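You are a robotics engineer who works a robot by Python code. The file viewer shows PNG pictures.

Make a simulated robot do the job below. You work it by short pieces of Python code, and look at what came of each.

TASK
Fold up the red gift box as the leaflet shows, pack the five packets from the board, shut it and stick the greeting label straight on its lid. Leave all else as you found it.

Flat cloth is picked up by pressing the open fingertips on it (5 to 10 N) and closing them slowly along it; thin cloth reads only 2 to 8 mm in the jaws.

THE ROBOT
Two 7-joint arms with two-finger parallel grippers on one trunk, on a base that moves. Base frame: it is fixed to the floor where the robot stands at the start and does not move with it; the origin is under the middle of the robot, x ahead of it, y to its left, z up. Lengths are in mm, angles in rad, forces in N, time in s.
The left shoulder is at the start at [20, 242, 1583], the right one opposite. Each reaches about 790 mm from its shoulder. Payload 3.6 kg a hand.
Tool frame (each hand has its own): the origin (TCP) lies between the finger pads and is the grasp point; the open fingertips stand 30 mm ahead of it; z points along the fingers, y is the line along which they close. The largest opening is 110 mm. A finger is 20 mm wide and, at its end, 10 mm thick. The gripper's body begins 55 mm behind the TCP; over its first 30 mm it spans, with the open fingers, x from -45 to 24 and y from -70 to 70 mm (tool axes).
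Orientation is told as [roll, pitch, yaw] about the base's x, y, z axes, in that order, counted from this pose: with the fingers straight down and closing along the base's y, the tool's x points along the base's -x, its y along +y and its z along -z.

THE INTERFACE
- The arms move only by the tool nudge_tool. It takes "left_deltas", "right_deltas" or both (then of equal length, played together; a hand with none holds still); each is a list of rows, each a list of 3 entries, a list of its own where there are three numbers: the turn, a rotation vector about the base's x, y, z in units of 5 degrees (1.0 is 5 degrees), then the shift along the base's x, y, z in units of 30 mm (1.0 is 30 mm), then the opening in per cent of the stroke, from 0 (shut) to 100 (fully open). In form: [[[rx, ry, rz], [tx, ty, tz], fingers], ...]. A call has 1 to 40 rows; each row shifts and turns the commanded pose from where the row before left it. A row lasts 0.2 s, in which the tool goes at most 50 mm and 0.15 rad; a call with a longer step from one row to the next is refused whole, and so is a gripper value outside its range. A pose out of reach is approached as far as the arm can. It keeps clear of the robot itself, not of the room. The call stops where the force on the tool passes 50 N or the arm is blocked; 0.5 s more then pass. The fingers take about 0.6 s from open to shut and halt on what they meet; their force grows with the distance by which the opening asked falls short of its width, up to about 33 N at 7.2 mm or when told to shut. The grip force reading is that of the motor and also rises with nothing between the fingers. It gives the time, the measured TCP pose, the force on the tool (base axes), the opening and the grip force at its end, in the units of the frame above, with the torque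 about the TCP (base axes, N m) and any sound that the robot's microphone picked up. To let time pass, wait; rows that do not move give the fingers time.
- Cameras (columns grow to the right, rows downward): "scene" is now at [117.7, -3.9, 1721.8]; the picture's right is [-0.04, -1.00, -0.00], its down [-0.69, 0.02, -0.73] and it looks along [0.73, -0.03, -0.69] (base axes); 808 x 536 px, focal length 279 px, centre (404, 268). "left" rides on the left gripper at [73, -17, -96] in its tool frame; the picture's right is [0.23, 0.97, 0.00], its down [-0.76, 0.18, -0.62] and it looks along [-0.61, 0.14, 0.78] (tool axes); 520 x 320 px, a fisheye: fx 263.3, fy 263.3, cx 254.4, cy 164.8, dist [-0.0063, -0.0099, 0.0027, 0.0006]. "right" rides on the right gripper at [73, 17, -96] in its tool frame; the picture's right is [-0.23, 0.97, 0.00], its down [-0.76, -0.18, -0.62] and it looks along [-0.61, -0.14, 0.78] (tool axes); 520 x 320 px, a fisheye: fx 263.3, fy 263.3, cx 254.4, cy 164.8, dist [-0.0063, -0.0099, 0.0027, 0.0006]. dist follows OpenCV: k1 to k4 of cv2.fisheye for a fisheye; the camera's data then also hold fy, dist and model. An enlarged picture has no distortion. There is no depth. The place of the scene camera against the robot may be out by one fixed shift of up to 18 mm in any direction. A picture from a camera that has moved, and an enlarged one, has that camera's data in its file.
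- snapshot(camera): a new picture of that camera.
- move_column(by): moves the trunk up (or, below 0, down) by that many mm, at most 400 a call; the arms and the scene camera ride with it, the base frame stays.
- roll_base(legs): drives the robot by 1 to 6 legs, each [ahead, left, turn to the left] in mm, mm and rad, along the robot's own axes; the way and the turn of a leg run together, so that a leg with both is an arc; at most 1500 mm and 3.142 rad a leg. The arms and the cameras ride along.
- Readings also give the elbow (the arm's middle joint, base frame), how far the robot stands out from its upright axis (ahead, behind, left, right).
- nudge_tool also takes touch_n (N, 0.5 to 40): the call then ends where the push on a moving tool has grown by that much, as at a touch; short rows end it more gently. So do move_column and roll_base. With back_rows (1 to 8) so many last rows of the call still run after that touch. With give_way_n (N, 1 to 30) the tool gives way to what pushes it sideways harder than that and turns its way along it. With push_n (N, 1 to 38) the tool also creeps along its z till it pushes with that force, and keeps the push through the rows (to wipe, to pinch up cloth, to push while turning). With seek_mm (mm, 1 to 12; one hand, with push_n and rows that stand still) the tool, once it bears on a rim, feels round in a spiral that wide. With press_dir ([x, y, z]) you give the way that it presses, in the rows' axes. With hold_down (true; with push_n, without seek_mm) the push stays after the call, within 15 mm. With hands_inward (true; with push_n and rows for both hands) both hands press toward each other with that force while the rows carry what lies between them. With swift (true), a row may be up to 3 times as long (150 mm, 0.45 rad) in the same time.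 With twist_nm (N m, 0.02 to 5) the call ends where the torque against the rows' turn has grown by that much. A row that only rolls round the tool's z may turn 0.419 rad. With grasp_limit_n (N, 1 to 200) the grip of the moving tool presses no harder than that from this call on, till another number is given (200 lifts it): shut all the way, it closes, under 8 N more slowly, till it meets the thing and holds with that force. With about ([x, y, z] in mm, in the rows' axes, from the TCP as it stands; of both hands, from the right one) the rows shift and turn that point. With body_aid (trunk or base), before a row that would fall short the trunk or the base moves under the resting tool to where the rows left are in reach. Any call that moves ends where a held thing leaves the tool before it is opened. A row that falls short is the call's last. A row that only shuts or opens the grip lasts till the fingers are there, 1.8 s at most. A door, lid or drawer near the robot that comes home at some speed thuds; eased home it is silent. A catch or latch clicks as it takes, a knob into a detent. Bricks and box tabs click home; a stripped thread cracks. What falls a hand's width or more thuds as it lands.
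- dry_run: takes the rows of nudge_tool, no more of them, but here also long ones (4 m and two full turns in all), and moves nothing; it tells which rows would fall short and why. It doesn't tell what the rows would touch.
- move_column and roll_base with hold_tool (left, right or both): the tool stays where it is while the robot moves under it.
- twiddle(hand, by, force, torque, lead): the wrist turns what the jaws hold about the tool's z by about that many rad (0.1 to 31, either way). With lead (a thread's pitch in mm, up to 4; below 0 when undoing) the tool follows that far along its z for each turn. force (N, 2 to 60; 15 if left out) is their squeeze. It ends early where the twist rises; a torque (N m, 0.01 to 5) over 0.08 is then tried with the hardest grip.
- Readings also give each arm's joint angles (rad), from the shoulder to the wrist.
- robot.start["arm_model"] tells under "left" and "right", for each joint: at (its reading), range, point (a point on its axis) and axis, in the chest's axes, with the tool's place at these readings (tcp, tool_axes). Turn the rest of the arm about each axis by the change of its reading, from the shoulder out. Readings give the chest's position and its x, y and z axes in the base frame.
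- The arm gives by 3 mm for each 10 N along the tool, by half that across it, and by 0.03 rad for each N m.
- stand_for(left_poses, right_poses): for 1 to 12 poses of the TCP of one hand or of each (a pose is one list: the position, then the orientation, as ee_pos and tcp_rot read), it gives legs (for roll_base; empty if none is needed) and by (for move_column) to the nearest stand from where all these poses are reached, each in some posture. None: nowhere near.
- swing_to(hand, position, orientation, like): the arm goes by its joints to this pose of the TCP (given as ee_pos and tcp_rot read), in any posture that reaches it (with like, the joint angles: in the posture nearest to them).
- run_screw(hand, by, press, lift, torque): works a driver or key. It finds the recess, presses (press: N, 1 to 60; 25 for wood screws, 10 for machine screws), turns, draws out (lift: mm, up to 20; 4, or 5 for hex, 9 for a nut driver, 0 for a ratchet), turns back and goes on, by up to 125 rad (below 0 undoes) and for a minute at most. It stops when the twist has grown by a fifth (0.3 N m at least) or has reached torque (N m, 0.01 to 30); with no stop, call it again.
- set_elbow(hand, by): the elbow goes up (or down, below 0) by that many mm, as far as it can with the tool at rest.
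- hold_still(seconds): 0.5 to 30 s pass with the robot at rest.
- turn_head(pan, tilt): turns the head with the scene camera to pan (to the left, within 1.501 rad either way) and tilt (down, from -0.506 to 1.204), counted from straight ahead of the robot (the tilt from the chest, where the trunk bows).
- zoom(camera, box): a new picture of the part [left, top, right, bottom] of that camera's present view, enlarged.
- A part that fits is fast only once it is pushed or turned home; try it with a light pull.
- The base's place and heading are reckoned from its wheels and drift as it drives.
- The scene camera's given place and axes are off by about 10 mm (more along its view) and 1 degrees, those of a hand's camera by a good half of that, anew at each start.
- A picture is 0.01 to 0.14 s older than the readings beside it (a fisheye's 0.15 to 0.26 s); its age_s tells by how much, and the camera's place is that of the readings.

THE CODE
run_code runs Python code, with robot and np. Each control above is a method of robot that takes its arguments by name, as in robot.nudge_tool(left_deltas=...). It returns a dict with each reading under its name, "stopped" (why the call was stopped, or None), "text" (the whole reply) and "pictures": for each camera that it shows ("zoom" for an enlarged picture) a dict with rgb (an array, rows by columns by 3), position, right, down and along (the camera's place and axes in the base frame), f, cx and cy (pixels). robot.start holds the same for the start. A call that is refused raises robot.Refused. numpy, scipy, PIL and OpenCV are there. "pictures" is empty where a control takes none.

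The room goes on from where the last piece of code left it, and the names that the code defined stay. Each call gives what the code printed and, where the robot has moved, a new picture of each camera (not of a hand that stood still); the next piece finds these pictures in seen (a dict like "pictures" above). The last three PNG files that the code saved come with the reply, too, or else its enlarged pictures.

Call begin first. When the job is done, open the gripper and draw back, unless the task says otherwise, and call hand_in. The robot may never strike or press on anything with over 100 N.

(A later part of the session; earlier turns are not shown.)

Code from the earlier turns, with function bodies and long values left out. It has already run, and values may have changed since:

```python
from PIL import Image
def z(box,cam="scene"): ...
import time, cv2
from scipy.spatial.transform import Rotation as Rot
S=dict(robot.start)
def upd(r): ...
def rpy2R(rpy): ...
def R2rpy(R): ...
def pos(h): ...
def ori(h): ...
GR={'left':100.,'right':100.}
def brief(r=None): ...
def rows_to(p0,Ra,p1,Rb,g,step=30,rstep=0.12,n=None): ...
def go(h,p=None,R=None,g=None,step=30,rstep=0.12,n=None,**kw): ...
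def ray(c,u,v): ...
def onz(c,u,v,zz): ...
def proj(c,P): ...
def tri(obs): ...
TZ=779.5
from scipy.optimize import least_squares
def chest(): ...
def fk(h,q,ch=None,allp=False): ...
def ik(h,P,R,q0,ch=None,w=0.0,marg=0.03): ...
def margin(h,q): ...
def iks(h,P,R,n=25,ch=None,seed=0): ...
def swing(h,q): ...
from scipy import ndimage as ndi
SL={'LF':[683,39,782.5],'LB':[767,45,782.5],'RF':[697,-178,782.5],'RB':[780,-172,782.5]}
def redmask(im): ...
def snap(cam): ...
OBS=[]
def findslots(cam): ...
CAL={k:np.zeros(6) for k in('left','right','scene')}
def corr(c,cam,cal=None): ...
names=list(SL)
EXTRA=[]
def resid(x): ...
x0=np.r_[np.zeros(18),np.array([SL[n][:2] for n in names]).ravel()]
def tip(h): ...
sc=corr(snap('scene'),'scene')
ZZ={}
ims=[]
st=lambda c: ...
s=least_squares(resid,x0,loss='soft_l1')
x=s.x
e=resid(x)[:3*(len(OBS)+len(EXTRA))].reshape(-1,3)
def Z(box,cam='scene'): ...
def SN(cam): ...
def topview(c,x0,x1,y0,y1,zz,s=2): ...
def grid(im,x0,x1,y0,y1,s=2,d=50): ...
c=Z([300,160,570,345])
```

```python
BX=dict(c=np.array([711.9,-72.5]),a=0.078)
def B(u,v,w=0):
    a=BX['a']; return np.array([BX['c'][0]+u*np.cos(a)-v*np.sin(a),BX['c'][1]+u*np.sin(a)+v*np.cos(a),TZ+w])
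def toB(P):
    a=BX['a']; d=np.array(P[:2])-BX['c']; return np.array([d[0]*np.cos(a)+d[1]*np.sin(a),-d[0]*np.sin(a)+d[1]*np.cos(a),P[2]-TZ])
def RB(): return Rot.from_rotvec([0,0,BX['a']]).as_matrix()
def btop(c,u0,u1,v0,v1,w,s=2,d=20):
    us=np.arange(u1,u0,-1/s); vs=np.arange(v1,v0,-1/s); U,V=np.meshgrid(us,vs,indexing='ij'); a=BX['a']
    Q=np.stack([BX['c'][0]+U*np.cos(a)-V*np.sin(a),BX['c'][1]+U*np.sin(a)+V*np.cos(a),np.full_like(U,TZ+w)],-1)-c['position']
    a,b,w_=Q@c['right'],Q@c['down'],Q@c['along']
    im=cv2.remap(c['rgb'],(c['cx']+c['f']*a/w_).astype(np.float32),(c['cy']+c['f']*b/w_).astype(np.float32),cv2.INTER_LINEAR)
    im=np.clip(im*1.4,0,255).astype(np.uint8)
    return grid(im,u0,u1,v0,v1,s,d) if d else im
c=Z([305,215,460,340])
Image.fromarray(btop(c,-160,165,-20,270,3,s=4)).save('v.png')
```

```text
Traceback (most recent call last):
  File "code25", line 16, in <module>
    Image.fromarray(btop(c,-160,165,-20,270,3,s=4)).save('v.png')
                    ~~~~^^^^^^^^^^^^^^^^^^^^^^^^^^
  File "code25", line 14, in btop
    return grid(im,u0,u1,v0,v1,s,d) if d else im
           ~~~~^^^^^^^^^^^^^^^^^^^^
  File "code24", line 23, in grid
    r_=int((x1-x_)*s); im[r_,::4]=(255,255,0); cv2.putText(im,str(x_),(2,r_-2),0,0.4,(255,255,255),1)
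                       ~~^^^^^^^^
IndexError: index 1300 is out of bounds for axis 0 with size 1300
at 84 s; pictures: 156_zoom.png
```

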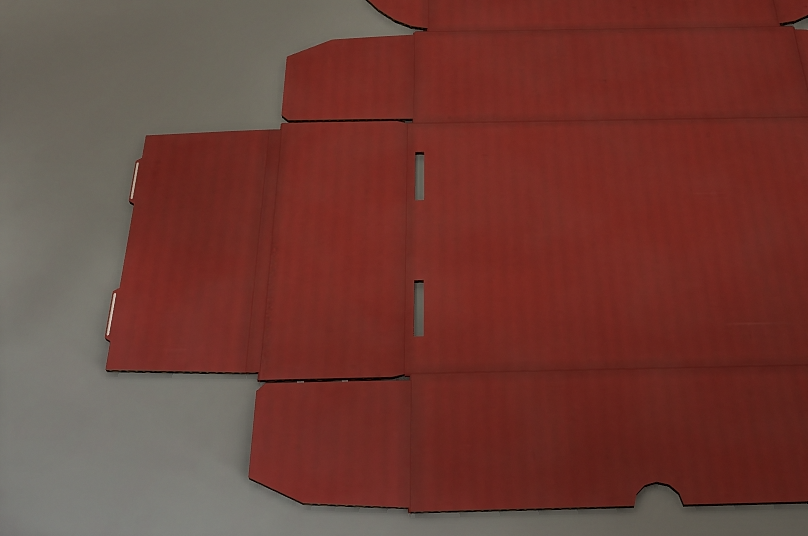

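```python
def grid(im,x0,x1,y0,y1,s=2,d=50):
    im=im.copy()
    for x_ in range(int(np.ceil(x0/d)*d),int(x1),d):
        r_=min(int((x1-x_)*s),im.shape[0]-1); im[r_,::4]=(255,255,0); cv2.putText(im,str(x_),(2,r_-2),0,0.4,(255,255,255),1)
    for y_ in range(int(np.ceil(y0/d)*d),int(y1),d):
        c_=min(int((y1-y_)*s),im.shape[1]-1); im[::4,c_]=(255,255,0); cv2.putText(im,str(y_),(c_+2,12),0,0.4,(255,255,255),1)
    return im
for n,(u,v) in dict(baseFL=(405,374),baseBL=(408,123),frontL=(410,511),frontcreaseL=(412,374),earF_ob=(256,390),earF_of=(249,478),earF_tip=(304,503),sideF=(259,379),sideB=(282,124),spine1=(258,372),spine2=(247,372),innerF=(107,370),innerB=(146,136),tab1=(106,337),tab2=(111,290),slot1=(414,336),slot2=(424,281),slot3=(415,200),slot4=(424,152),backtopL=(414,33),earB1=(283,115),earB2=(287,57),earB3=(333,41),lidh=(428,30),notch=(658,483)).items(): print(n,toB(onz(c,u,v,782.5)).round(1)[:2])
for n,(x_,y_) in dict(lidtL=(997.5,52.5),lidtR=(1014,-152),lidhL=(851,41),lidhR=(867,-163),tuckL=(1000,47),tucktop=(1068,-45),d1=(966,108),d2=(908,103.5),d0=(991,52),d3=(865,72),innerRF=(662,-330),innerRB=(803,-320),sideRF=(649,-259),frontR=(577,-192)).items(): print(n,toB([x_,y_,0]).round(1)[:2])
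sc=SN('scene')
for u,v in[(0,397),(200,396),(400,394),(600,392),(790,391)]: print(onz(sc,u,v,TZ).round())
print(onz(sc,242,276,TZ),onz(sc,590,345,TZ+8),onz(sc,536,174,TZ+8))
```

```text
baseFL [-75.8 113.5]
baseBL [ 77.1 113.2]
frontL [-143.2  110.7]
frontcreaseL [-75.8 110.2]
earF_ob [-82.3 182.7]
earF_of [-125.9  182.3]
earF_tip [-138.3  157.3]
sideF [-76.6 181.7]
sideB [ 77.8 181.3]
spine1 [-72.9 182.5]
spine2 [-72.8 187.6]
innerF [-70.1 253.2]
innerB [ 71.  253.4]
tab1 [-52.3 256.3]
tab2 [-25.9 257.8]
slot1 [-55.4 109.3]
slot2 [-24.3 104.5]
slot3 [ 25.4 109.2]
slot4 [ 56.9 104.5]
backtopL [144.1 110.2]
earB1 [ 84.2 181.2]
earB2 [126.8 181.8]
earB3 [138.6 156.4]
lidh [146.3 102.1]
notch [-133.3    0.2]
lidtL [294.5 102.4]
lidtR [ 295.  -102.8]
lidhL [147.5 102.3]
lidhR [ 147.6 -102.3]
tuckL [296.5  96.7]
tucktop [ 3.572e+02 -3.000e-01]
d1 [267.4 160.2]
d2 [209.2 160.2]
d0 [288.  102.4]
d3 [163.9 132.1]
innerRF [ -69.8 -252.8]
innerRB [  71.5 -253.8]
sideRF [ -77.2 -181. ]
frontR [-143.8 -108.6]
[423. 644. 780.]
[440. 322. 780.]
[458.  -9. 780.]
[ 477. -350.  780.]
[ 494. -682.  780.]
[675.96211999 340.47250268 779.5       ] [ 556.69363816 -354.81978069  787.5       ] [1058.81055954 -368.58341756  787.5       ]
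at 84 s; pictures: none, as the robot has not moved
```

```python
def go2(pl=None,Rl=None,pr=None,Rr=None,gl=None,gr=None,step=30,rstep=0.12,n=None,**kw):
    if gl is not None: GR['left']=gl
    if gr is not None: GR['right']=gr
    T={'left':(pl,Rl),'right':(pr,Rr)}; T={h:(pos(h) if p is None else np.array(p,float),ori(h) if R is None else R) for h,(p,R) in T.items()}
    if n is None: n=max(len(rows_to(pos(h),ori(h),*T[h],0,step,rstep)) for h in T)
    rows={h:rows_to(pos(h),ori(h),*T[h],GR[h],n=n) for h in T}
    for i in range(0,n,40):
        r=upd(robot.nudge_tool(left_deltas=rows['left'][i:i+40],right_deltas=rows['right'][i:i+40],**kw))
        if r['stopped']: print('STOP',r['stopped']); break
    return r
def rel(h,d,n=1,**kw):
    r=upd(robot.nudge_tool(**{h+'_deltas':[[[0,0,0],list(map(float,np.array(d)/n/30)),float(GR[h])]]*n},**kw))
    if r['stopped']: print('STOP',r['stopped'][:90])
    return r
def still(t=0.5): return upd(robot.hold_still(seconds=t))
Rd=rpy2R([0,0,0.078])
go2(B(-10,95,80),Rd,B(-10,-95,80),Rd)
go2(B(-10,95,42),Rd,B(-10,-95,42),Rd,step=15)
brief()
for h in('left','right'):
    rel(h,[0,0,-14],7,touch_n=3)
still(); brief()
```

```text
left [694.2, 21.1, 822.4] [0.002, 0.0, 0.075] F [0.6, 0.8, -0.7] M [0.02, 0.01, -0.01] op 0.1 25.9
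right [709.6, -167.5, 821.5] [0.0, -0.002, 0.076] F [-0.5, 0.0, 0.3] M [-0.01, 0.02, 0.0] op 0.0 25.9
t 88.1 stopped: None
STOP stopped in row 7 (left hand): the force on the tool changed by as much as was asked; the c
STOP stopped in row 7 (right hand): the force on the tool changed by as much as was asked; the 
left [696.0, 21.7, 812.8] [0.002, 0.0, 0.075] F [-0.7, -0.5, 2.5] M [-0.03, 0.04, 0.0] op 0.1 25.3
right [708.5, -169.0, 812.6] [0.0, -0.002, 0.076] F [1.1, 1.1, 1.5] M [-0.01, -0.01, 0.01] op 0.0 25.3
t 92.2 stopped: None
at 92 s; pictures: scene, right, left
```

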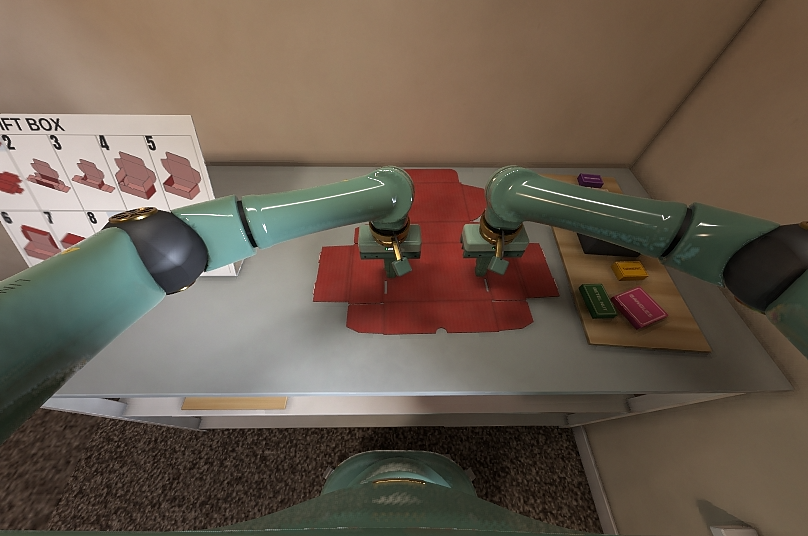

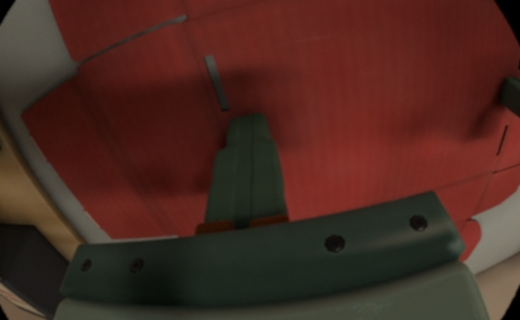

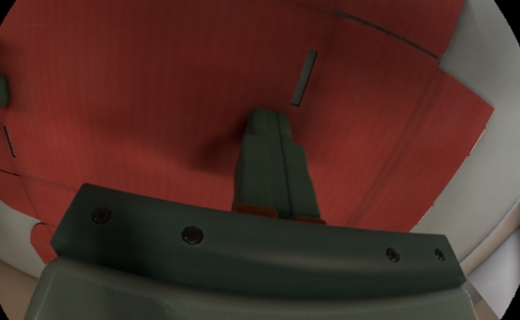

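```python
def rel2(dl,dr,n=1,rl=[0,0,0],rr=[0,0,0],**kw):
    f=lambda d,r_,h:[[list(map(float,np.array(r_)/n/np.radians(5))),list(map(float,np.array(d)/n/30)),float(GR[h])]]*n
    r=upd(robot.nudge_tool(left_deltas=f(dl,rl,'left'),right_deltas=f(dr,rr,'right'),**kw))
    if r['stopped']: print('STOP',r['stopped'][:120])
    return r
rel2([0,0,-1.5],[0,0,-1.5]); still(); brief()
bl,br=toB(pos('left')),toB(pos('right'))
BX.update(c=np.array([628.,-15.]),a=0.05)
dl=B(*bl)-pos('left'); dr=B(*br)-pos('right')
rel2(dl,dr,n=16,rl=[0,0,-0.028],rr=[0,0,-0.028]); brief()
```

```text
left [696.0, 21.7, 812.8] [0.004, -0.001, 0.075] F [-1.6, 1.4, 4.0] M [0.0, 0.02, -0.02] op 0.1 26.2
right [708.5, -169.0, 812.6] [-0.004, -0.001, 0.075] F [-0.5, -2.2, 4.1] M [-0.05, 0.01, 0.03] op 0.0 25.7
t 93.1 stopped: None
left [613.6, 80.1, 813.0] [-0.001, 0.002, 0.052] F [1.8, -1.4, 4.6] M [-0.03, -0.09, 0.0] op 0.1 25.2
right [622.3, -111.4, 813.5] [-0.005, -0.007, 0.05] F [1.6, -2.0, 5.3] M [-0.04, 0.01, 0.01] op 0.0 25.2
t 96.7 stopped: None
at 97 s; pictures: scene, right, left
```

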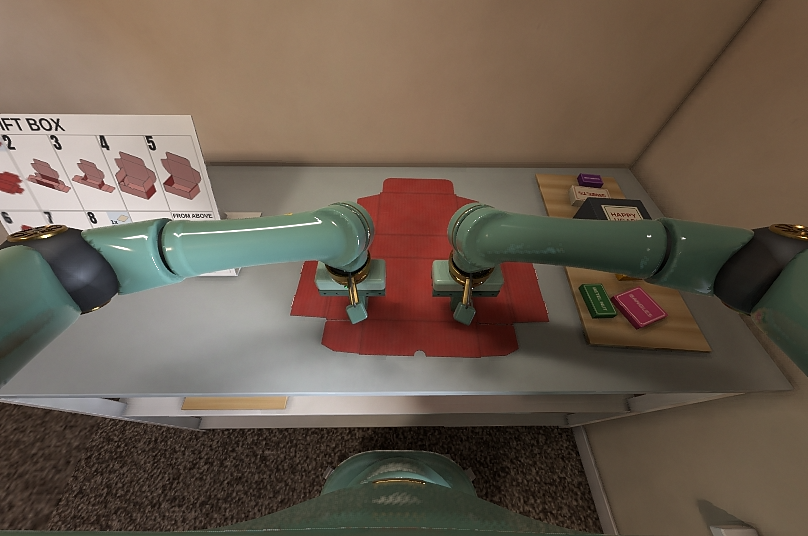

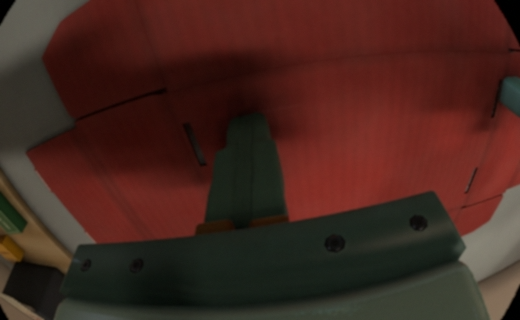

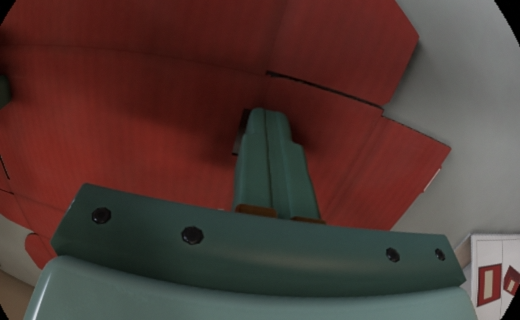

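```python
rel2([0,0,60],[0,0,60],n=3)
go2([560,240,930],Rd,[560,-300,930],Rd)
SLB={'LF':(-40.4,106.8),'LB':(40.4,106.8),'RF':(-40.4,-106.8),'RB':(40.4,-106.8)}
def locate(cam='scene',hw=30,tol=45,apply=True):
    c=SN(cam); pairs=[]
    for n,(u_,v_) in SLB.items():
        P=B(u_,v_,3); u,v=proj(c,P)
        if not(hw<u<c['rgb'].shape[1]-hw and hw<v<c['rgb'].shape[0]-hw): continue
        zc=Z([int(u-hw),int(v-hw),int(u+hw),int(v+hw)],cam); m=redmask(zc['rgb']); lab,k=ndi.label(~m); best=None
        sc_=zc['f']/np.linalg.norm(P-zc['position'])
        for i in range(1,k+1):
            ys,xs=np.nonzero(lab==i)
            if xs.min()==0 or ys.min()==0 or xs.max()==m.shape[1]-1 or ys.max()==m.shape[0]-1: continue
            if len(xs)<60*sc_**2 or len(xs)>400*sc_**2 or np.ptp(xs)>np.ptp(ys): continue
            Q=onz(zc,xs.mean(),ys.mean(),P[2]); d=np.linalg.norm(Q-P)
            if d<tol and (best is None or d<best[0]): best=(d,Q)
        if best: pairs.append((n,np.array([u_,v_]),best[1][:2]))
    print([(n,q.round(1).tolist()) for n,_,q in pairs])
    if len(pairs)>=2:
        A=np.array([p[1] for p in pairs]); Q=np.array([p[2] for p in pairs]); a0,q0=A.mean(0),Q.mean(0)
        H=(A-a0).T@(Q-q0); a=np.arctan2(H[0,1]-H[1,0],H[0,0]+H[1,1]); Rm=np.array([[np.cos(a),-np.sin(a)],[np.sin(a),np.cos(a)]])
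        c_=q0-Rm@a0; print('box',c_.round(1),round(a,4),'res',np.linalg.norm(A@Rm.T+c_-Q,axis=1).round(1))
        if apply: BX.update(c=c_,a=a)
BX.update(c=np.array([655.,-32.]),a=0.05)
locate()
Image.fromarray(np.zeros((4,4,3),np.uint8)).save('v.png')
```

```text
[('LF', [623.6, 66.9]), ('LB', [704.4, 68.6]), ('RF', [628.6, -145.9]), ('RB', [709.6, -144.2])]
box [666.6 -38.7] 0.0234 res [0.3 0.5 0.5 0.3]
at 100 s; pictures: scene, right, left
```

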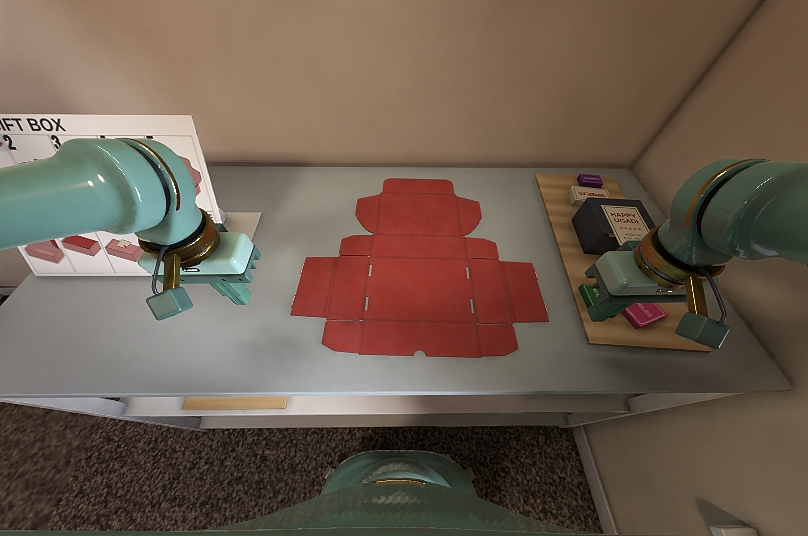

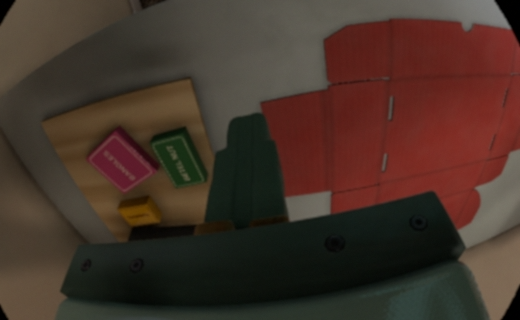

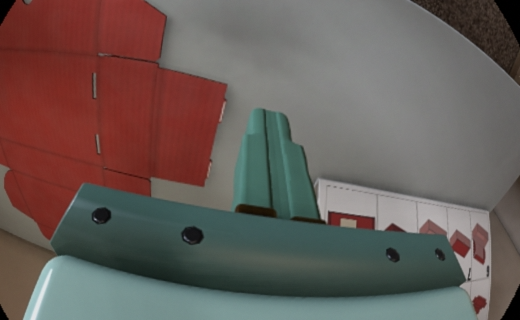

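```python
Rd=rpy2R([0,0,0.03])
go2(B(0,92,70),Rd,B(0,-92,70),Rd)
go2(B(0,92,37),Rd,B(0,-92,37),Rd,step=12); still()
rel2([0,0,-(pos('left')[2]-812.7)-3.2],[0,0,-(pos('right')[2]-812.7)-3.2],n=3); still(); brief()
bl,br=toB(pos('left')),toB(pos('right'))
BX.update(c=np.array([630.,-15.]),a=0.04)
dl=B(*bl)-pos('left'); dr=B(*br)-pos('right')
rel2(dl,dr,n=14); brief()
rel2([0,0,60],[0,0,60],n=3)
go2([560,240,930],Rd,[560,-300,930],Rd)
locate()
Image.fromarray(np.zeros((4,4,3),np.uint8)).save('v.png')
```

```text
left [664.8, 52.9, 813.4] [-0.003, -0.007, 0.034] F [1.2, 0.8, 8.6] M [0.05, 0.0, 0.03] op 0.1 25.9
right [668.2, -130.5, 812.7] [-0.004, -0.001, 0.033] F [-2.3, -1.0, 8.9] M [-0.04, 0.06, 0.02] op 0.0 25.9
t 104.7 stopped: None
left [626.8, 76.0, 813.2] [-0.006, -0.009, 0.032] F [2.7, -3.3, 6.0] M [-0.06, -0.03, 0.02] op 0.1 25.5
right [634.1, -107.8, 812.4] [-0.002, -0.003, 0.033] F [2.0, -0.2, 9.0] M [-0.01, -0.1, 0.02] op 0.0 25.9
t 108.0 stopped: None
[('LF', [591.8, 86.3]), ('LB', [672.4, 90.0]), ('RF', [602.1, -126.2]), ('RB', [682.8, -122.5])]
box [637.3 -18.1] 0.0482 res [0.3 0.5 0.5 0.3]
at 111 s; pictures: scene
```

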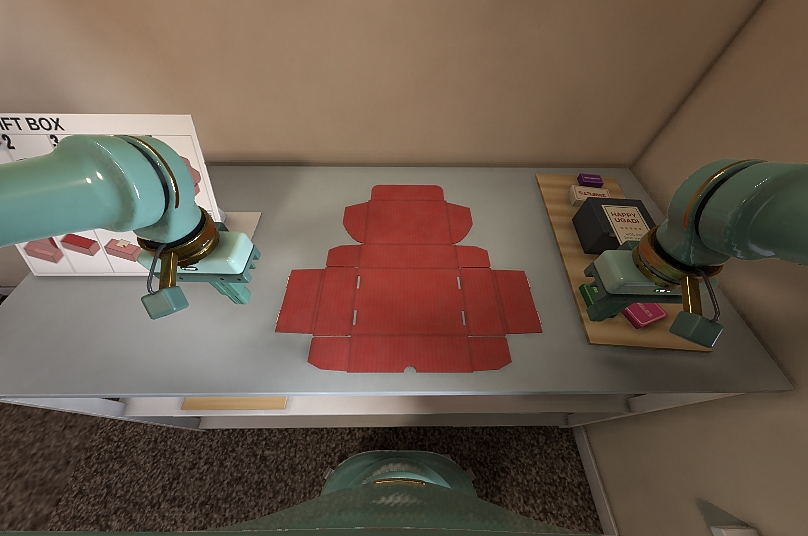

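```python
def Ru(a): return Rot.from_rotvec(RB()@[a,0,0]).as_matrix()
def Rv(a): return Rot.from_rotvec(RB()@[0,a,0]).as_matrix()
def Ry_(yaw): return rpy2R([0,0,BX['a']+yaw])
def at(R,pt,P): return np.array(P,float)-R@np.array(pt,float)
def mkrows(h,wps,start=None,step=30,rstep=0.12):
    p0,Ra=(pos(h),ori(h)) if start is None else start[:2]; rows=[]
    for w in wps:
        g=w[2] if len(w)>2 else GR[h]
        rows+=rows_to(p0,Ra,w[0],w[1],g,step,rstep); p0,Ra=np.array(w[0],float),w[1]
    return rows
def path(h,wps,start=None,step=30,rstep=0.12,**kw):
    rows=mkrows(h,wps,start,step,rstep); GR[h]=rows[-1][2]
    for i in range(0,len(rows),40):
        r=upd(robot.nudge_tool(**{h+'_deltas':rows[i:i+40]},**kw))
        if r['stopped']: print('STOP',r['stopped'][:200]); break
    if 'sound' in r['text'] or 'click' in r['text'] or 'heard' in r['text']: print([l for l in r['text'].split('\n') if 'sound' in l or 'click' in l or 'heard' in l])
    return r
def dry(h,wps,**k):
    rows=mkrows(h,wps,step=1e4,rstep=10)
    print(robot.dry_run(**{h+'_deltas':rows})['text'])
def fine(h,p,R,it=2,tol=0.5):
    for i in range(it):
        still()
        if np.linalg.norm(pos(h)-p)<tol: break
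        go(h,p,R)
def ptB(h,pt): return toB(pos(h)+ori(h)@np.array(pt,float)).round(1)
def FB(h): return (RB().T@np.array(S[h+'_force'])).round(1)
def hold(h,u,v,R,f=15,w0=3.2):
    pt=[0,0,30]
    go(h,at(R,pt,B(u,v,w0+25)),R,g=0)
    go(h,at(R,pt,B(u,v,w0+4)),R,step=10)
    rel(h,[0,0,-12],6,touch_n=4)
    rel(h,[0,0,-(f-2)*0.3],2); still(); print('hold',ptB(h,pt),FB(h))
hold('right',0,-85,Ry_(0),f=20)
RL=Rv(-0.07)@Ry_(-np.pi/2); PF=[0,-55,30]
go('left',at(RL,PF,B(-152,65,90)),RL,g=100)
go('left',at(RL,PF,B(-152,65,8)),RL,step=15); still()
print(ptB('left',PF))
rel('left',[0,0,-12],8,touch_n=3); print(ptB('left',PF),FB('left'))
brief()
```

```text
STOP stopped in row 5 (right hand): the force on the tool changed by as much as was asked; the 
hold [ -0.2 -84.9   3. ] [-3.  -2.9 13.8]
[-151.3   64.8    9.1]
STOP stopped in row 7 (left hand): the force on the tool changed by as much as was asked; the c
[-151.    65.     0.4] [-0.8  0.   1.1]
left [535.9, 42.1, 813.9] [0.074, -0.001, -1.522] F [-0.8, 0.0, 1.1] M [0.04, 0.05, -0.01] op 110.1 0.0
right [641.8, -101.7, 812.9] [-0.003, -0.002, 0.06] F [0.3, 0.1, 0.8] M [0.02, -0.02, 0.0] op 0.0 25.8
t 124.4 stopped: stopped in row 7 (left hand): the force on the tool changed by as much as was asked; the commanded pose now lies on the row's line, as far along as the tool got
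at 124 s; pictures: scene, right, left
```

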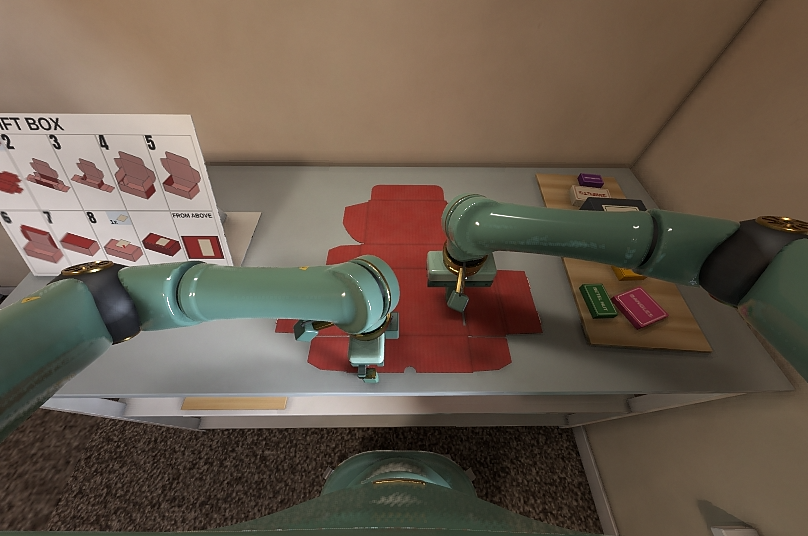

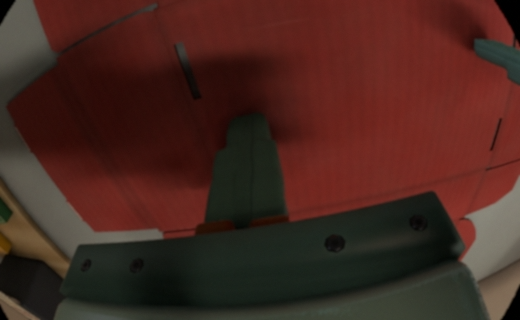

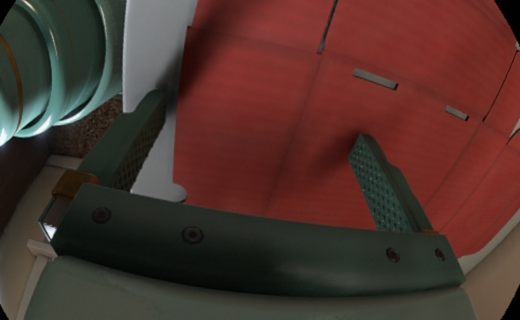

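```python
def press(h,f=20,n=8):
    r=upd(robot.nudge_tool(**{h+'_deltas':[[[0,0,0],[0,0,0],float(GR[h])]]*n},push_n=f,hold_down=True)); print('press',FB(h),r['stopped']); return r
press('right',20)
rel('left',[0,0,0.6]); still(); print(ptB('left',PF),FB('left'))
rel('left',RB()@[12,0,0],12,touch_n=3); print(ptB('left',PF),FB('left'),FB('right'))
c=Z([120,40,260,180],'left')
```

```text
press [-3.5 -3.6 21.1] None
[-151.9   63.5    1.8] [0.2 0.1 0.4]
STOP stopped in row 9 (left hand): the force on the tool changed by as much as was asked; the c
[-145.2   63.6    1.1] [-0.8  0.4 -0.2] [-2.6 -3.4 21.1]
at 129 s; pictures: scene, left, 204_zoom.png
```

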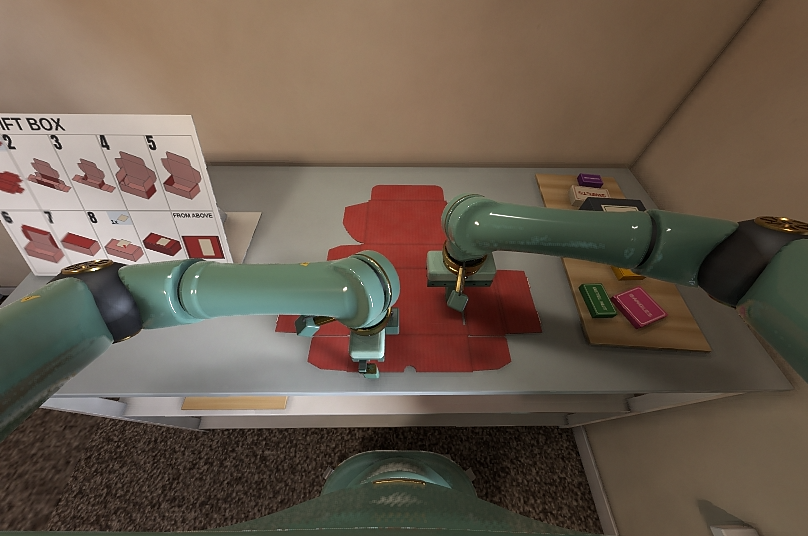

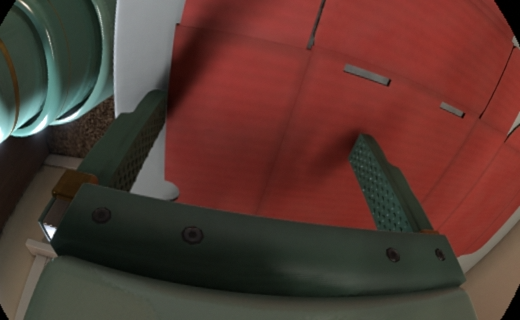

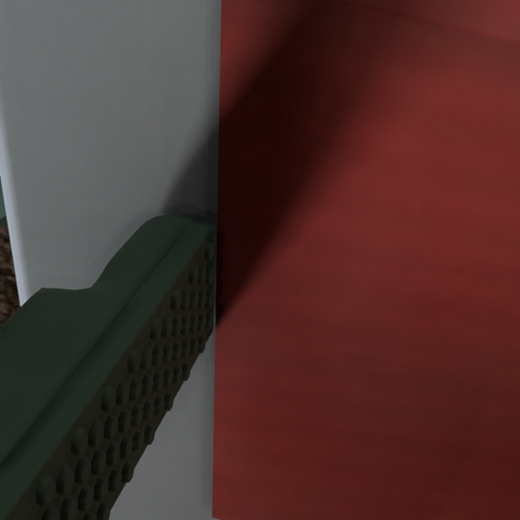

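```python
def arcpt(th,r): return np.array([-76-r*np.cos(th),63.6,1.1+r*np.sin(th)])
cur=np.array([-145.2,63.6,1.1])
def stepB(h,new,n=2,pt=None):
    global cur
    r=rel(h,RB()@(np.array(new)-cur),n); cur=np.array(new,float)
    print(cur.round(1),ptB(h,PF if pt is None else pt),FB(h),np.round(S[h+'_moment'],2)); return r
stepB('left',arcpt(0,67.2))
for th in(4,8,14,20): stepB('left',arcpt(np.radians(th),67.2))
c=Z([120,40,330,200],'left')
```

```text
[-143.2   63.6    1.1] [-145.    63.5    1.5] [-3.1  0.4 -0.6] [-0.01  0.05 -0.02]
[-143.    63.6    5.8] [-143.3   62.9    6.1] [-0.5  0.5  0.3] [-0.04 -0.02 -0.03]
[-142.5   63.6   10.5] [-143.7   65.8   10.9] [-0.1  0.3  0.2] [0.04 0.01 0.  ]
[-141.2   63.6   17.4] [-142.7   64.5   18.1] [-0.4  0.  -0.2] [ 0.01 -0.03  0.  ]
[-139.1   63.6   24.1] [-139.    63.    24.7] [-0.1 -0.7  0.6] [-0.01  0.   -0.01]
at 133 s; pictures: scene, left, 211_zoom.png
```

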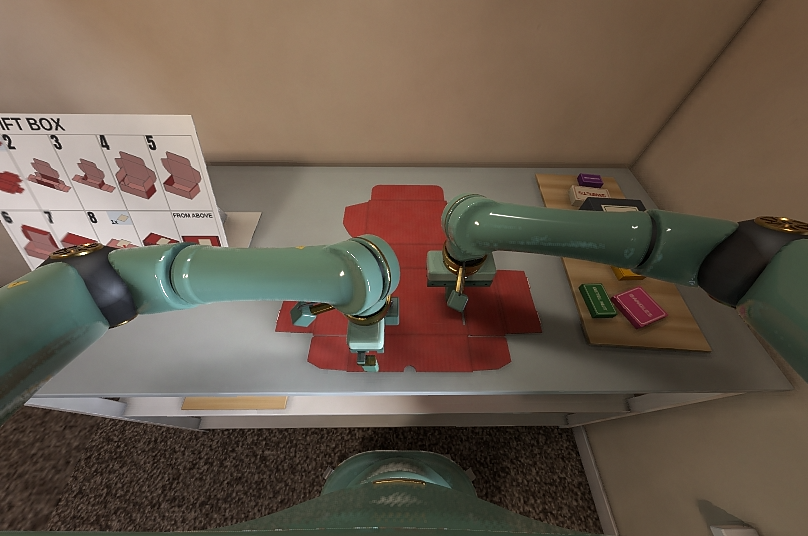

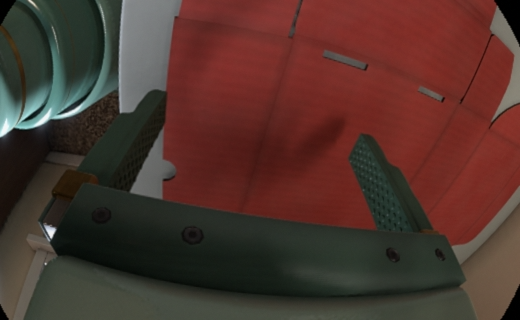

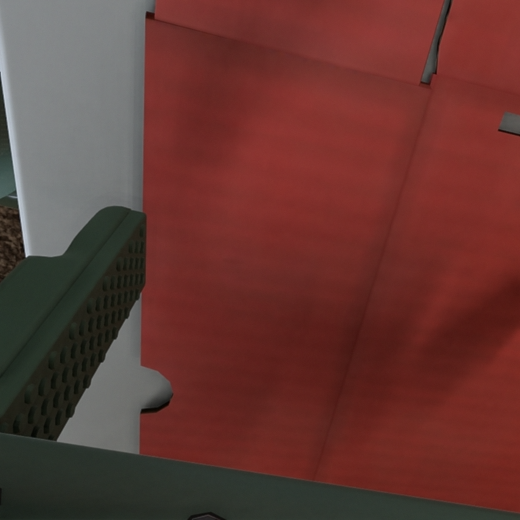

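```python
go('left',at(RL,PF,B(-151,64,20)),RL)
go('left',at(RL,PF,B(-151,64,5)),RL,step=10)
rel('left',[0,0,-8],6,touch_n=3); print(ptB('left',PF),FB('left'))
rel('left',RB()@[4,0,0.3],2); print(ptB('left',PF),FB('left'))
ud=list(map(float,RB()@[1,0,0]))
r=upd(robot.nudge_tool(left_deltas=[[[0,0,0],[0,0,0],100.]]*8,push_n=9,press_dir=ud)); print(ptB('left',PF),FB('left'),FB('right'),r['stopped'])
```

```text
STOP stopped in row 6 (left hand): the force on the tool changed by as much as was asked; the c
[-151.1   63.     1.7] [ 0.8 -0.  -0.7]
[-146.7   63.2    1. ] [-0.1  0.3  0.4]
[-142.1   65.5    1.4] [-8.4  4.5  0.4] [ 0.4 -2.8 19. ] None
at 139 s; pictures: scene, left
```

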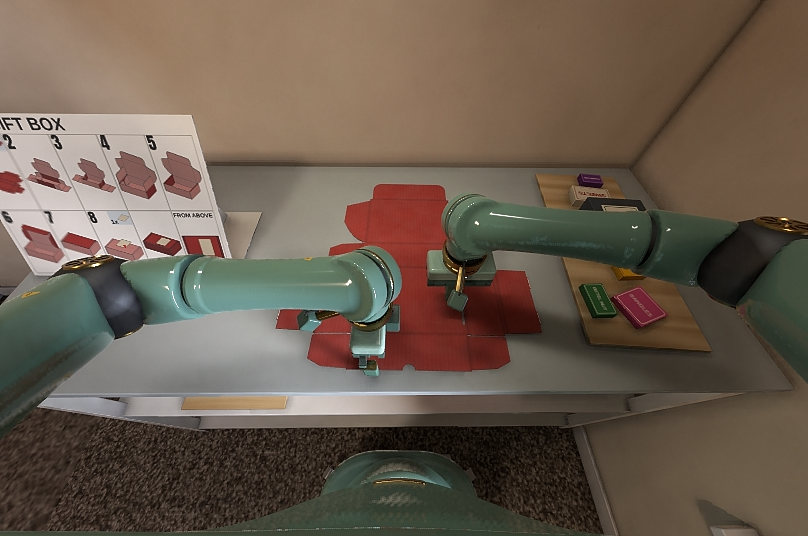

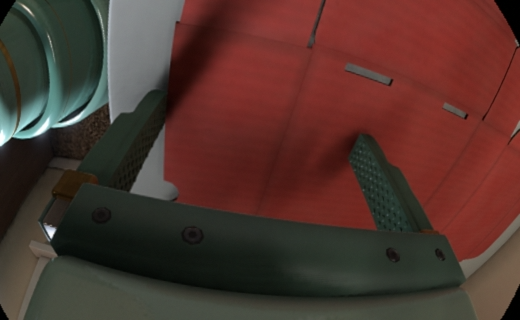

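```python
r=upd(robot.nudge_tool(left_deltas=[[[0,0,0],[0,0,2/30],100.]]*8,push_n=8,press_dir=ud)); print(ptB('left',PF),FB('left'),FB('right'),r['stopped'])
c=Z([120,40,330,200],'left')
```

```text
[-131.3   62.9   16.1] [-0.2  0.1  0.7] [ 0.1 -2.1 19.2] None
at 141 s; pictures: scene, left, 220_zoom.png
```

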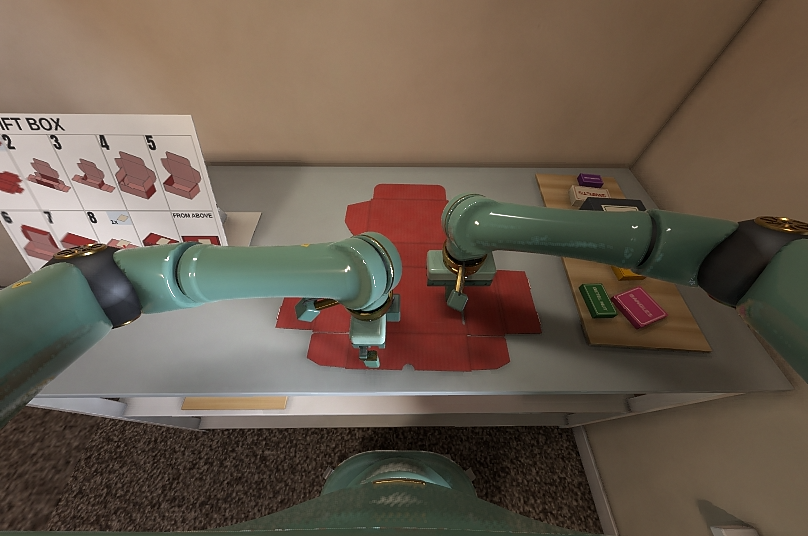

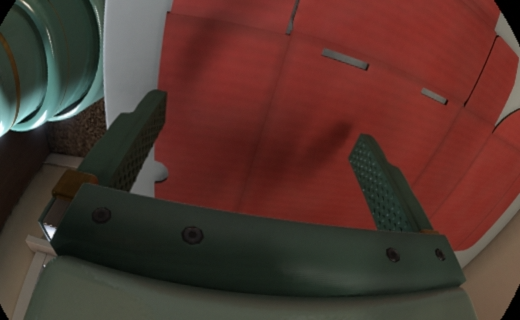

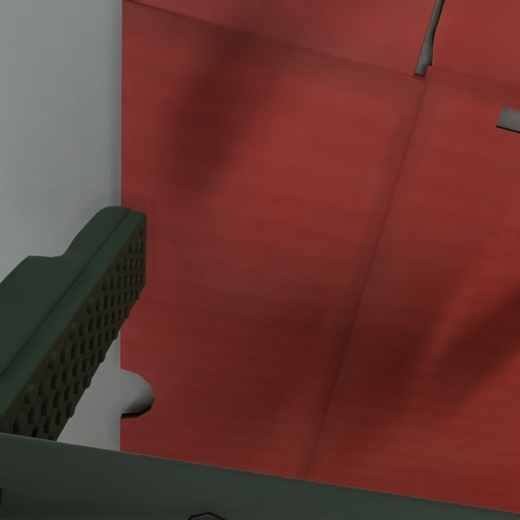

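```python
rel('right',[0,0,50],3)
go('left',at(RL,PF,B(-135,110,60)),RL)
go('right',B(0,-170,110),Ry_(0))
c1=Z([100,20,300,200],'left')
go('left',B(-80,200,130),RL)
locate()
c2=Z([300,320,420,385])
Image.fromarray(np.hstack([c1['rgb'],c2['rgb'][:520]])).save('v.png')
```

```text
[('LF', [596.9, 87.2]), ('LB', [677.8, 89.3]), ('RF', [602.9, -125.6]), ('RB', [683.8, -123.5])]
box [640.4 -18.1] 0.0277 res [0.3 0.4 0.4 0.3]
at 146 s; pictures: scene, right, left, v.png
```

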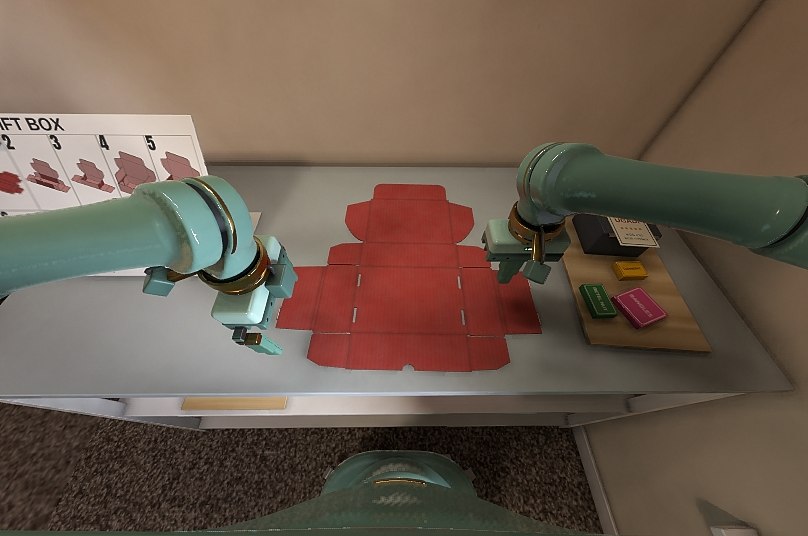

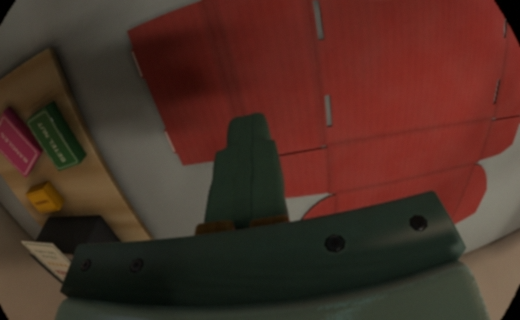

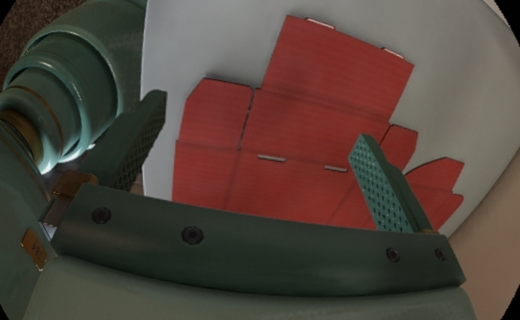

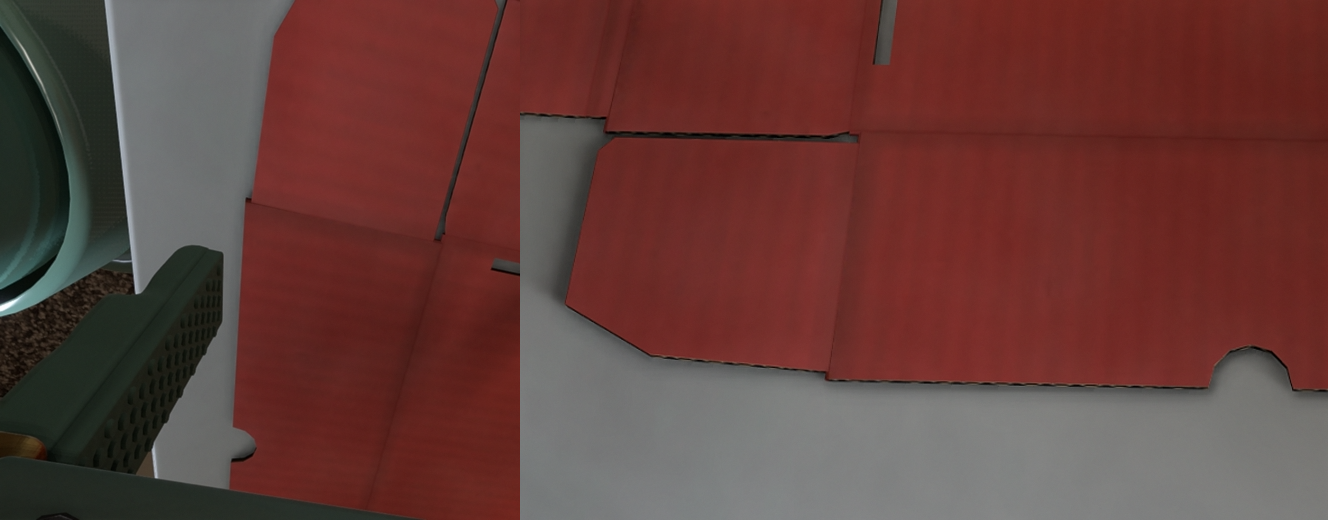

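```python
def hold(h,u,v,R,f=20,w0=3.2,up=25):
    pt=[0,0,30]
    go(h,at(R,pt,B(u,v,w0+up)),R,g=0)
    go(h,at(R,pt,B(u,v,w0+5)),R,step=10)
    rel(h,[0,0,-12],6,touch_n=4)
    press(h,f); print('hold',ptB(h,pt),FB(h))
go('right',B(40,-80,110),Ry_(np.pi/2))
hold('right',55,-25,Ry_(np.pi/2),f=25)
RL=Rv(-0.17)@Ry_(-np.pi/2)
go('left',at(RL,PF,B(-152,35,50)),RL,g=100)
go('left',at(RL,PF,B(-152,35,9)),RL,step=15); still()
rel('left',[0,0,-12],8,touch_n=3); print(ptB('left',PF),FB('left'))
ud=list(map(float,RB()@[1,0,0]))
r=upd(robot.nudge_tool(left_deltas=[[[0,0,0],[0,0,0],100.]]*8,push_n=10,press_dir=ud)); print(ptB('left',PF),FB('left'),FB('right'),r['stopped'])
ims=[Z([130,60,210,140],'left')['rgb']]
for i in range(5):
    r=upd(robot.nudge_tool(left_deltas=[[[0,0,0],[0,0,1.5/30],100.]],push_n=10,press_dir=ud)); print(ptB('left',PF),FB('left'),FB('right'),r['stopped'])
    ims.append(Z([130,60,210,140],'left')['rgb'])
    if FB('left')[0]>-3: break
Image.fromarray(np.hstack([cv2.resize(i,(300,300)) for i in ims])).save('v.png')
```

```text
STOP stopped in row 5 (right hand): the force on the tool changed by as much as was asked; the 
press [-4.3 -3.1 24.2] None
hold [ 57.6 -26.1   3.3] [-4.3 -3.1 24.2]
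STOP stopped in row 7 (left hand): the force on the tool changed by as much as was asked; the c
[-150.9   34.9    2.7] [-0.2  0.3  0.2]
[-141.8   35.9    2.7] [-0.4 -0.4 -0.7] [-1.2 -0.4  2.3] stopped in row 8 (right hand): the force on the tool passed its limit at 68 N (the readings are from after the stop); the commanded pose is now the measured one
[-139.    35.6    3.7] [-0.5  0.5 -0.1] [-0.9  0.   4.1] None
at 162 s; hardest force stop 68 N; pictures: scene, right, left, v.png
```

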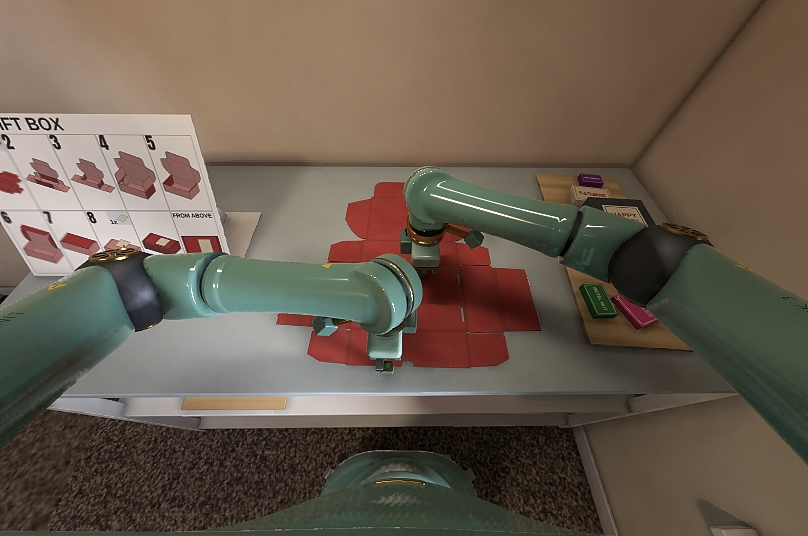

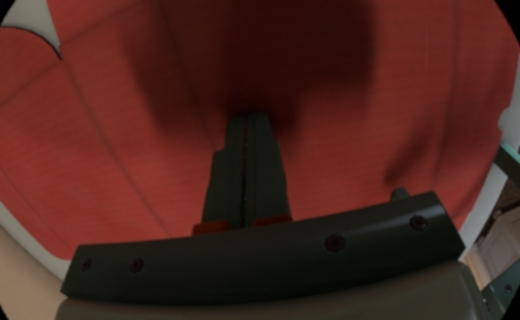

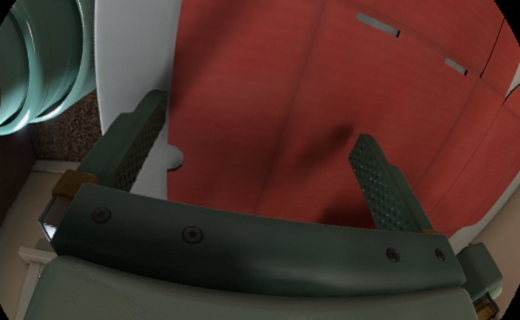

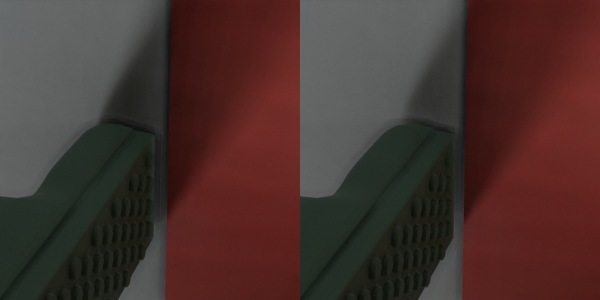

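```python
print(r['text'])
for h in('left','right'):
    P,Rt,pts=fk(h,S[h+'_joint angles'],allp=True); print(h,np.round(pts[3:]).tolist())
c=Z([330,150,500,380])
```

```text
clock: 162.2
left_ee_pos: [550.2, 14.8, 821.2]
left_tcp_rot: [0.153, -0.004, -1.549]
left_force: [-0.5, 0.5, -0.1]
left_moment: [-0.01, -0.02, 0.0]
left_opening: 110.1
left_grip_force: 0.1
left_joint angles: [1.15, 0.321, -1.562, 2.0, 1.515, -2.018, 0.731]
left_elbow: [510.7, 303.7, 1009.3]
right_ee_pos: [698.7, -42.4, 813.4]
right_tcp_rot: [-0.01, -0.003, 1.595]
right_force: [-0.9, 0.0, 4.1]
right_moment: [0.0, 0.05, -0.01]
right_opening: 0.0
right_grip_force: 0.5
right_joint angles: [1.258, 0.234, -1.428, 1.365, 1.676, -1.808, 0.12]
right_elbow: [556.6, -291.7, 1035.3]
left joints allow a turn about the tool's z of: [3.665, -2.269]
trunk travel left (down, up): [-289.0, 474.0]
robot x, y, heading: [192.8, -23.5, 0.037]
stands out: [563.0, 328.0, 364.0, 354.0]
chest position: [247.9, -19.4, 1176.2]
chest axes: [[0.9867, 0.0387, -0.158], [-0.0392, 0.9992, 0.0], [0.1579, 0.0062, 0.9874]]
head pan, tilt: [0.0, 0.948]
stops so far: 1, the hardest at 68 N
left [[510.0, 304.0, 1007.0], [530.0, 210.0, 997.0], [521.0, 15.0, 1010.0], [530.0, 15.0, 955.0]]
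right [[556.0, -293.0, 1036.0], [617.0, -221.0, 1017.0], [697.0, -42.0, 1004.0], [697.0, -42.0, 949.0]]
at 162 s; pictures: 248_zoom.png
```

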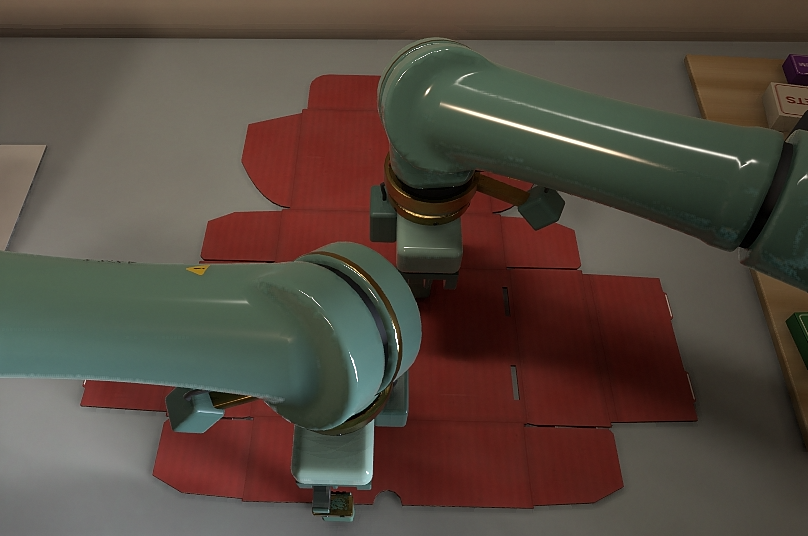

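```python
go('left',pos('left')+[0,60,50]); 
go('right',pos('right')+[0,0,60])
go('left',B(-60,220,130),Ry_(-0.6),g=0)
go('right',B(0,-220,130),Ry_(0.5))
go2([560,240,930],Ry_(0),[560,-300,930],Ry_(0))
locate()
def drag(c_new,a_new,pl=(0,100),pr=(0,-100),f=3.2):
    Rd=Ry_(0)
    go2(B(*pl,75),Rd,B(*pr,75),Rd,gl=0,gr=0)
    go2(B(*pl,38),Rd,B(*pr,38),Rd,step=12); still()
    rel2([0,0,-(pos('left')[2]-812.7)-f],[0,0,-(pos('right')[2]-812.7)-f],n=3); still(); print(FB('left'),FB('right'))
    bl,br=toB(pos('left')),toB(pos('right')); da=a_new-BX['a']
    BX.update(c=np.array(c_new,float),a=a_new)
    dl=B(*bl)-pos('left'); dr=B(*br)-pos('right')
    rel2(dl,dr,n=max(4,int(np.linalg.norm(dl)/3.5)),rl=[0,0,da],rr=[0,0,da]); print(FB('left'),FB('right'))
    rel2([0,0,60],[0,0,60],n=3)
drag([582,-15],0.05)
go2([560,240,930],Ry_(0),[560,-300,930],Ry_(0))
locate()
Image.fromarray(np.zeros((4,4,3),np.uint8)).save('v.png')
```

```text
[('LF', [604.2, 88.0]), ('LB', [684.9, 89.8]), ('RF', [609.3, -124.8]), ('RB', [690.3, -123.0])]
box [647.2 -17.5] 0.0245 res [0.3 0.5 0.5 0.3]
[-0.6  1.7  8.9] [ 0.9 -0.2  8.9]
[ 4.6  0.1 10.5] [ 3.7 -0.5  9.5]
[('LF', [566.3, 89.4]), ('LB', [647.1, 92.3]), ('RF', [574.4, -123.4]), ('RB', [655.5, -120.5])]
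box [610.8 -15.6] 0.0384 res [0.2 0.4 0.4 0.3]
at 184 s; pictures: scene, right, left
```

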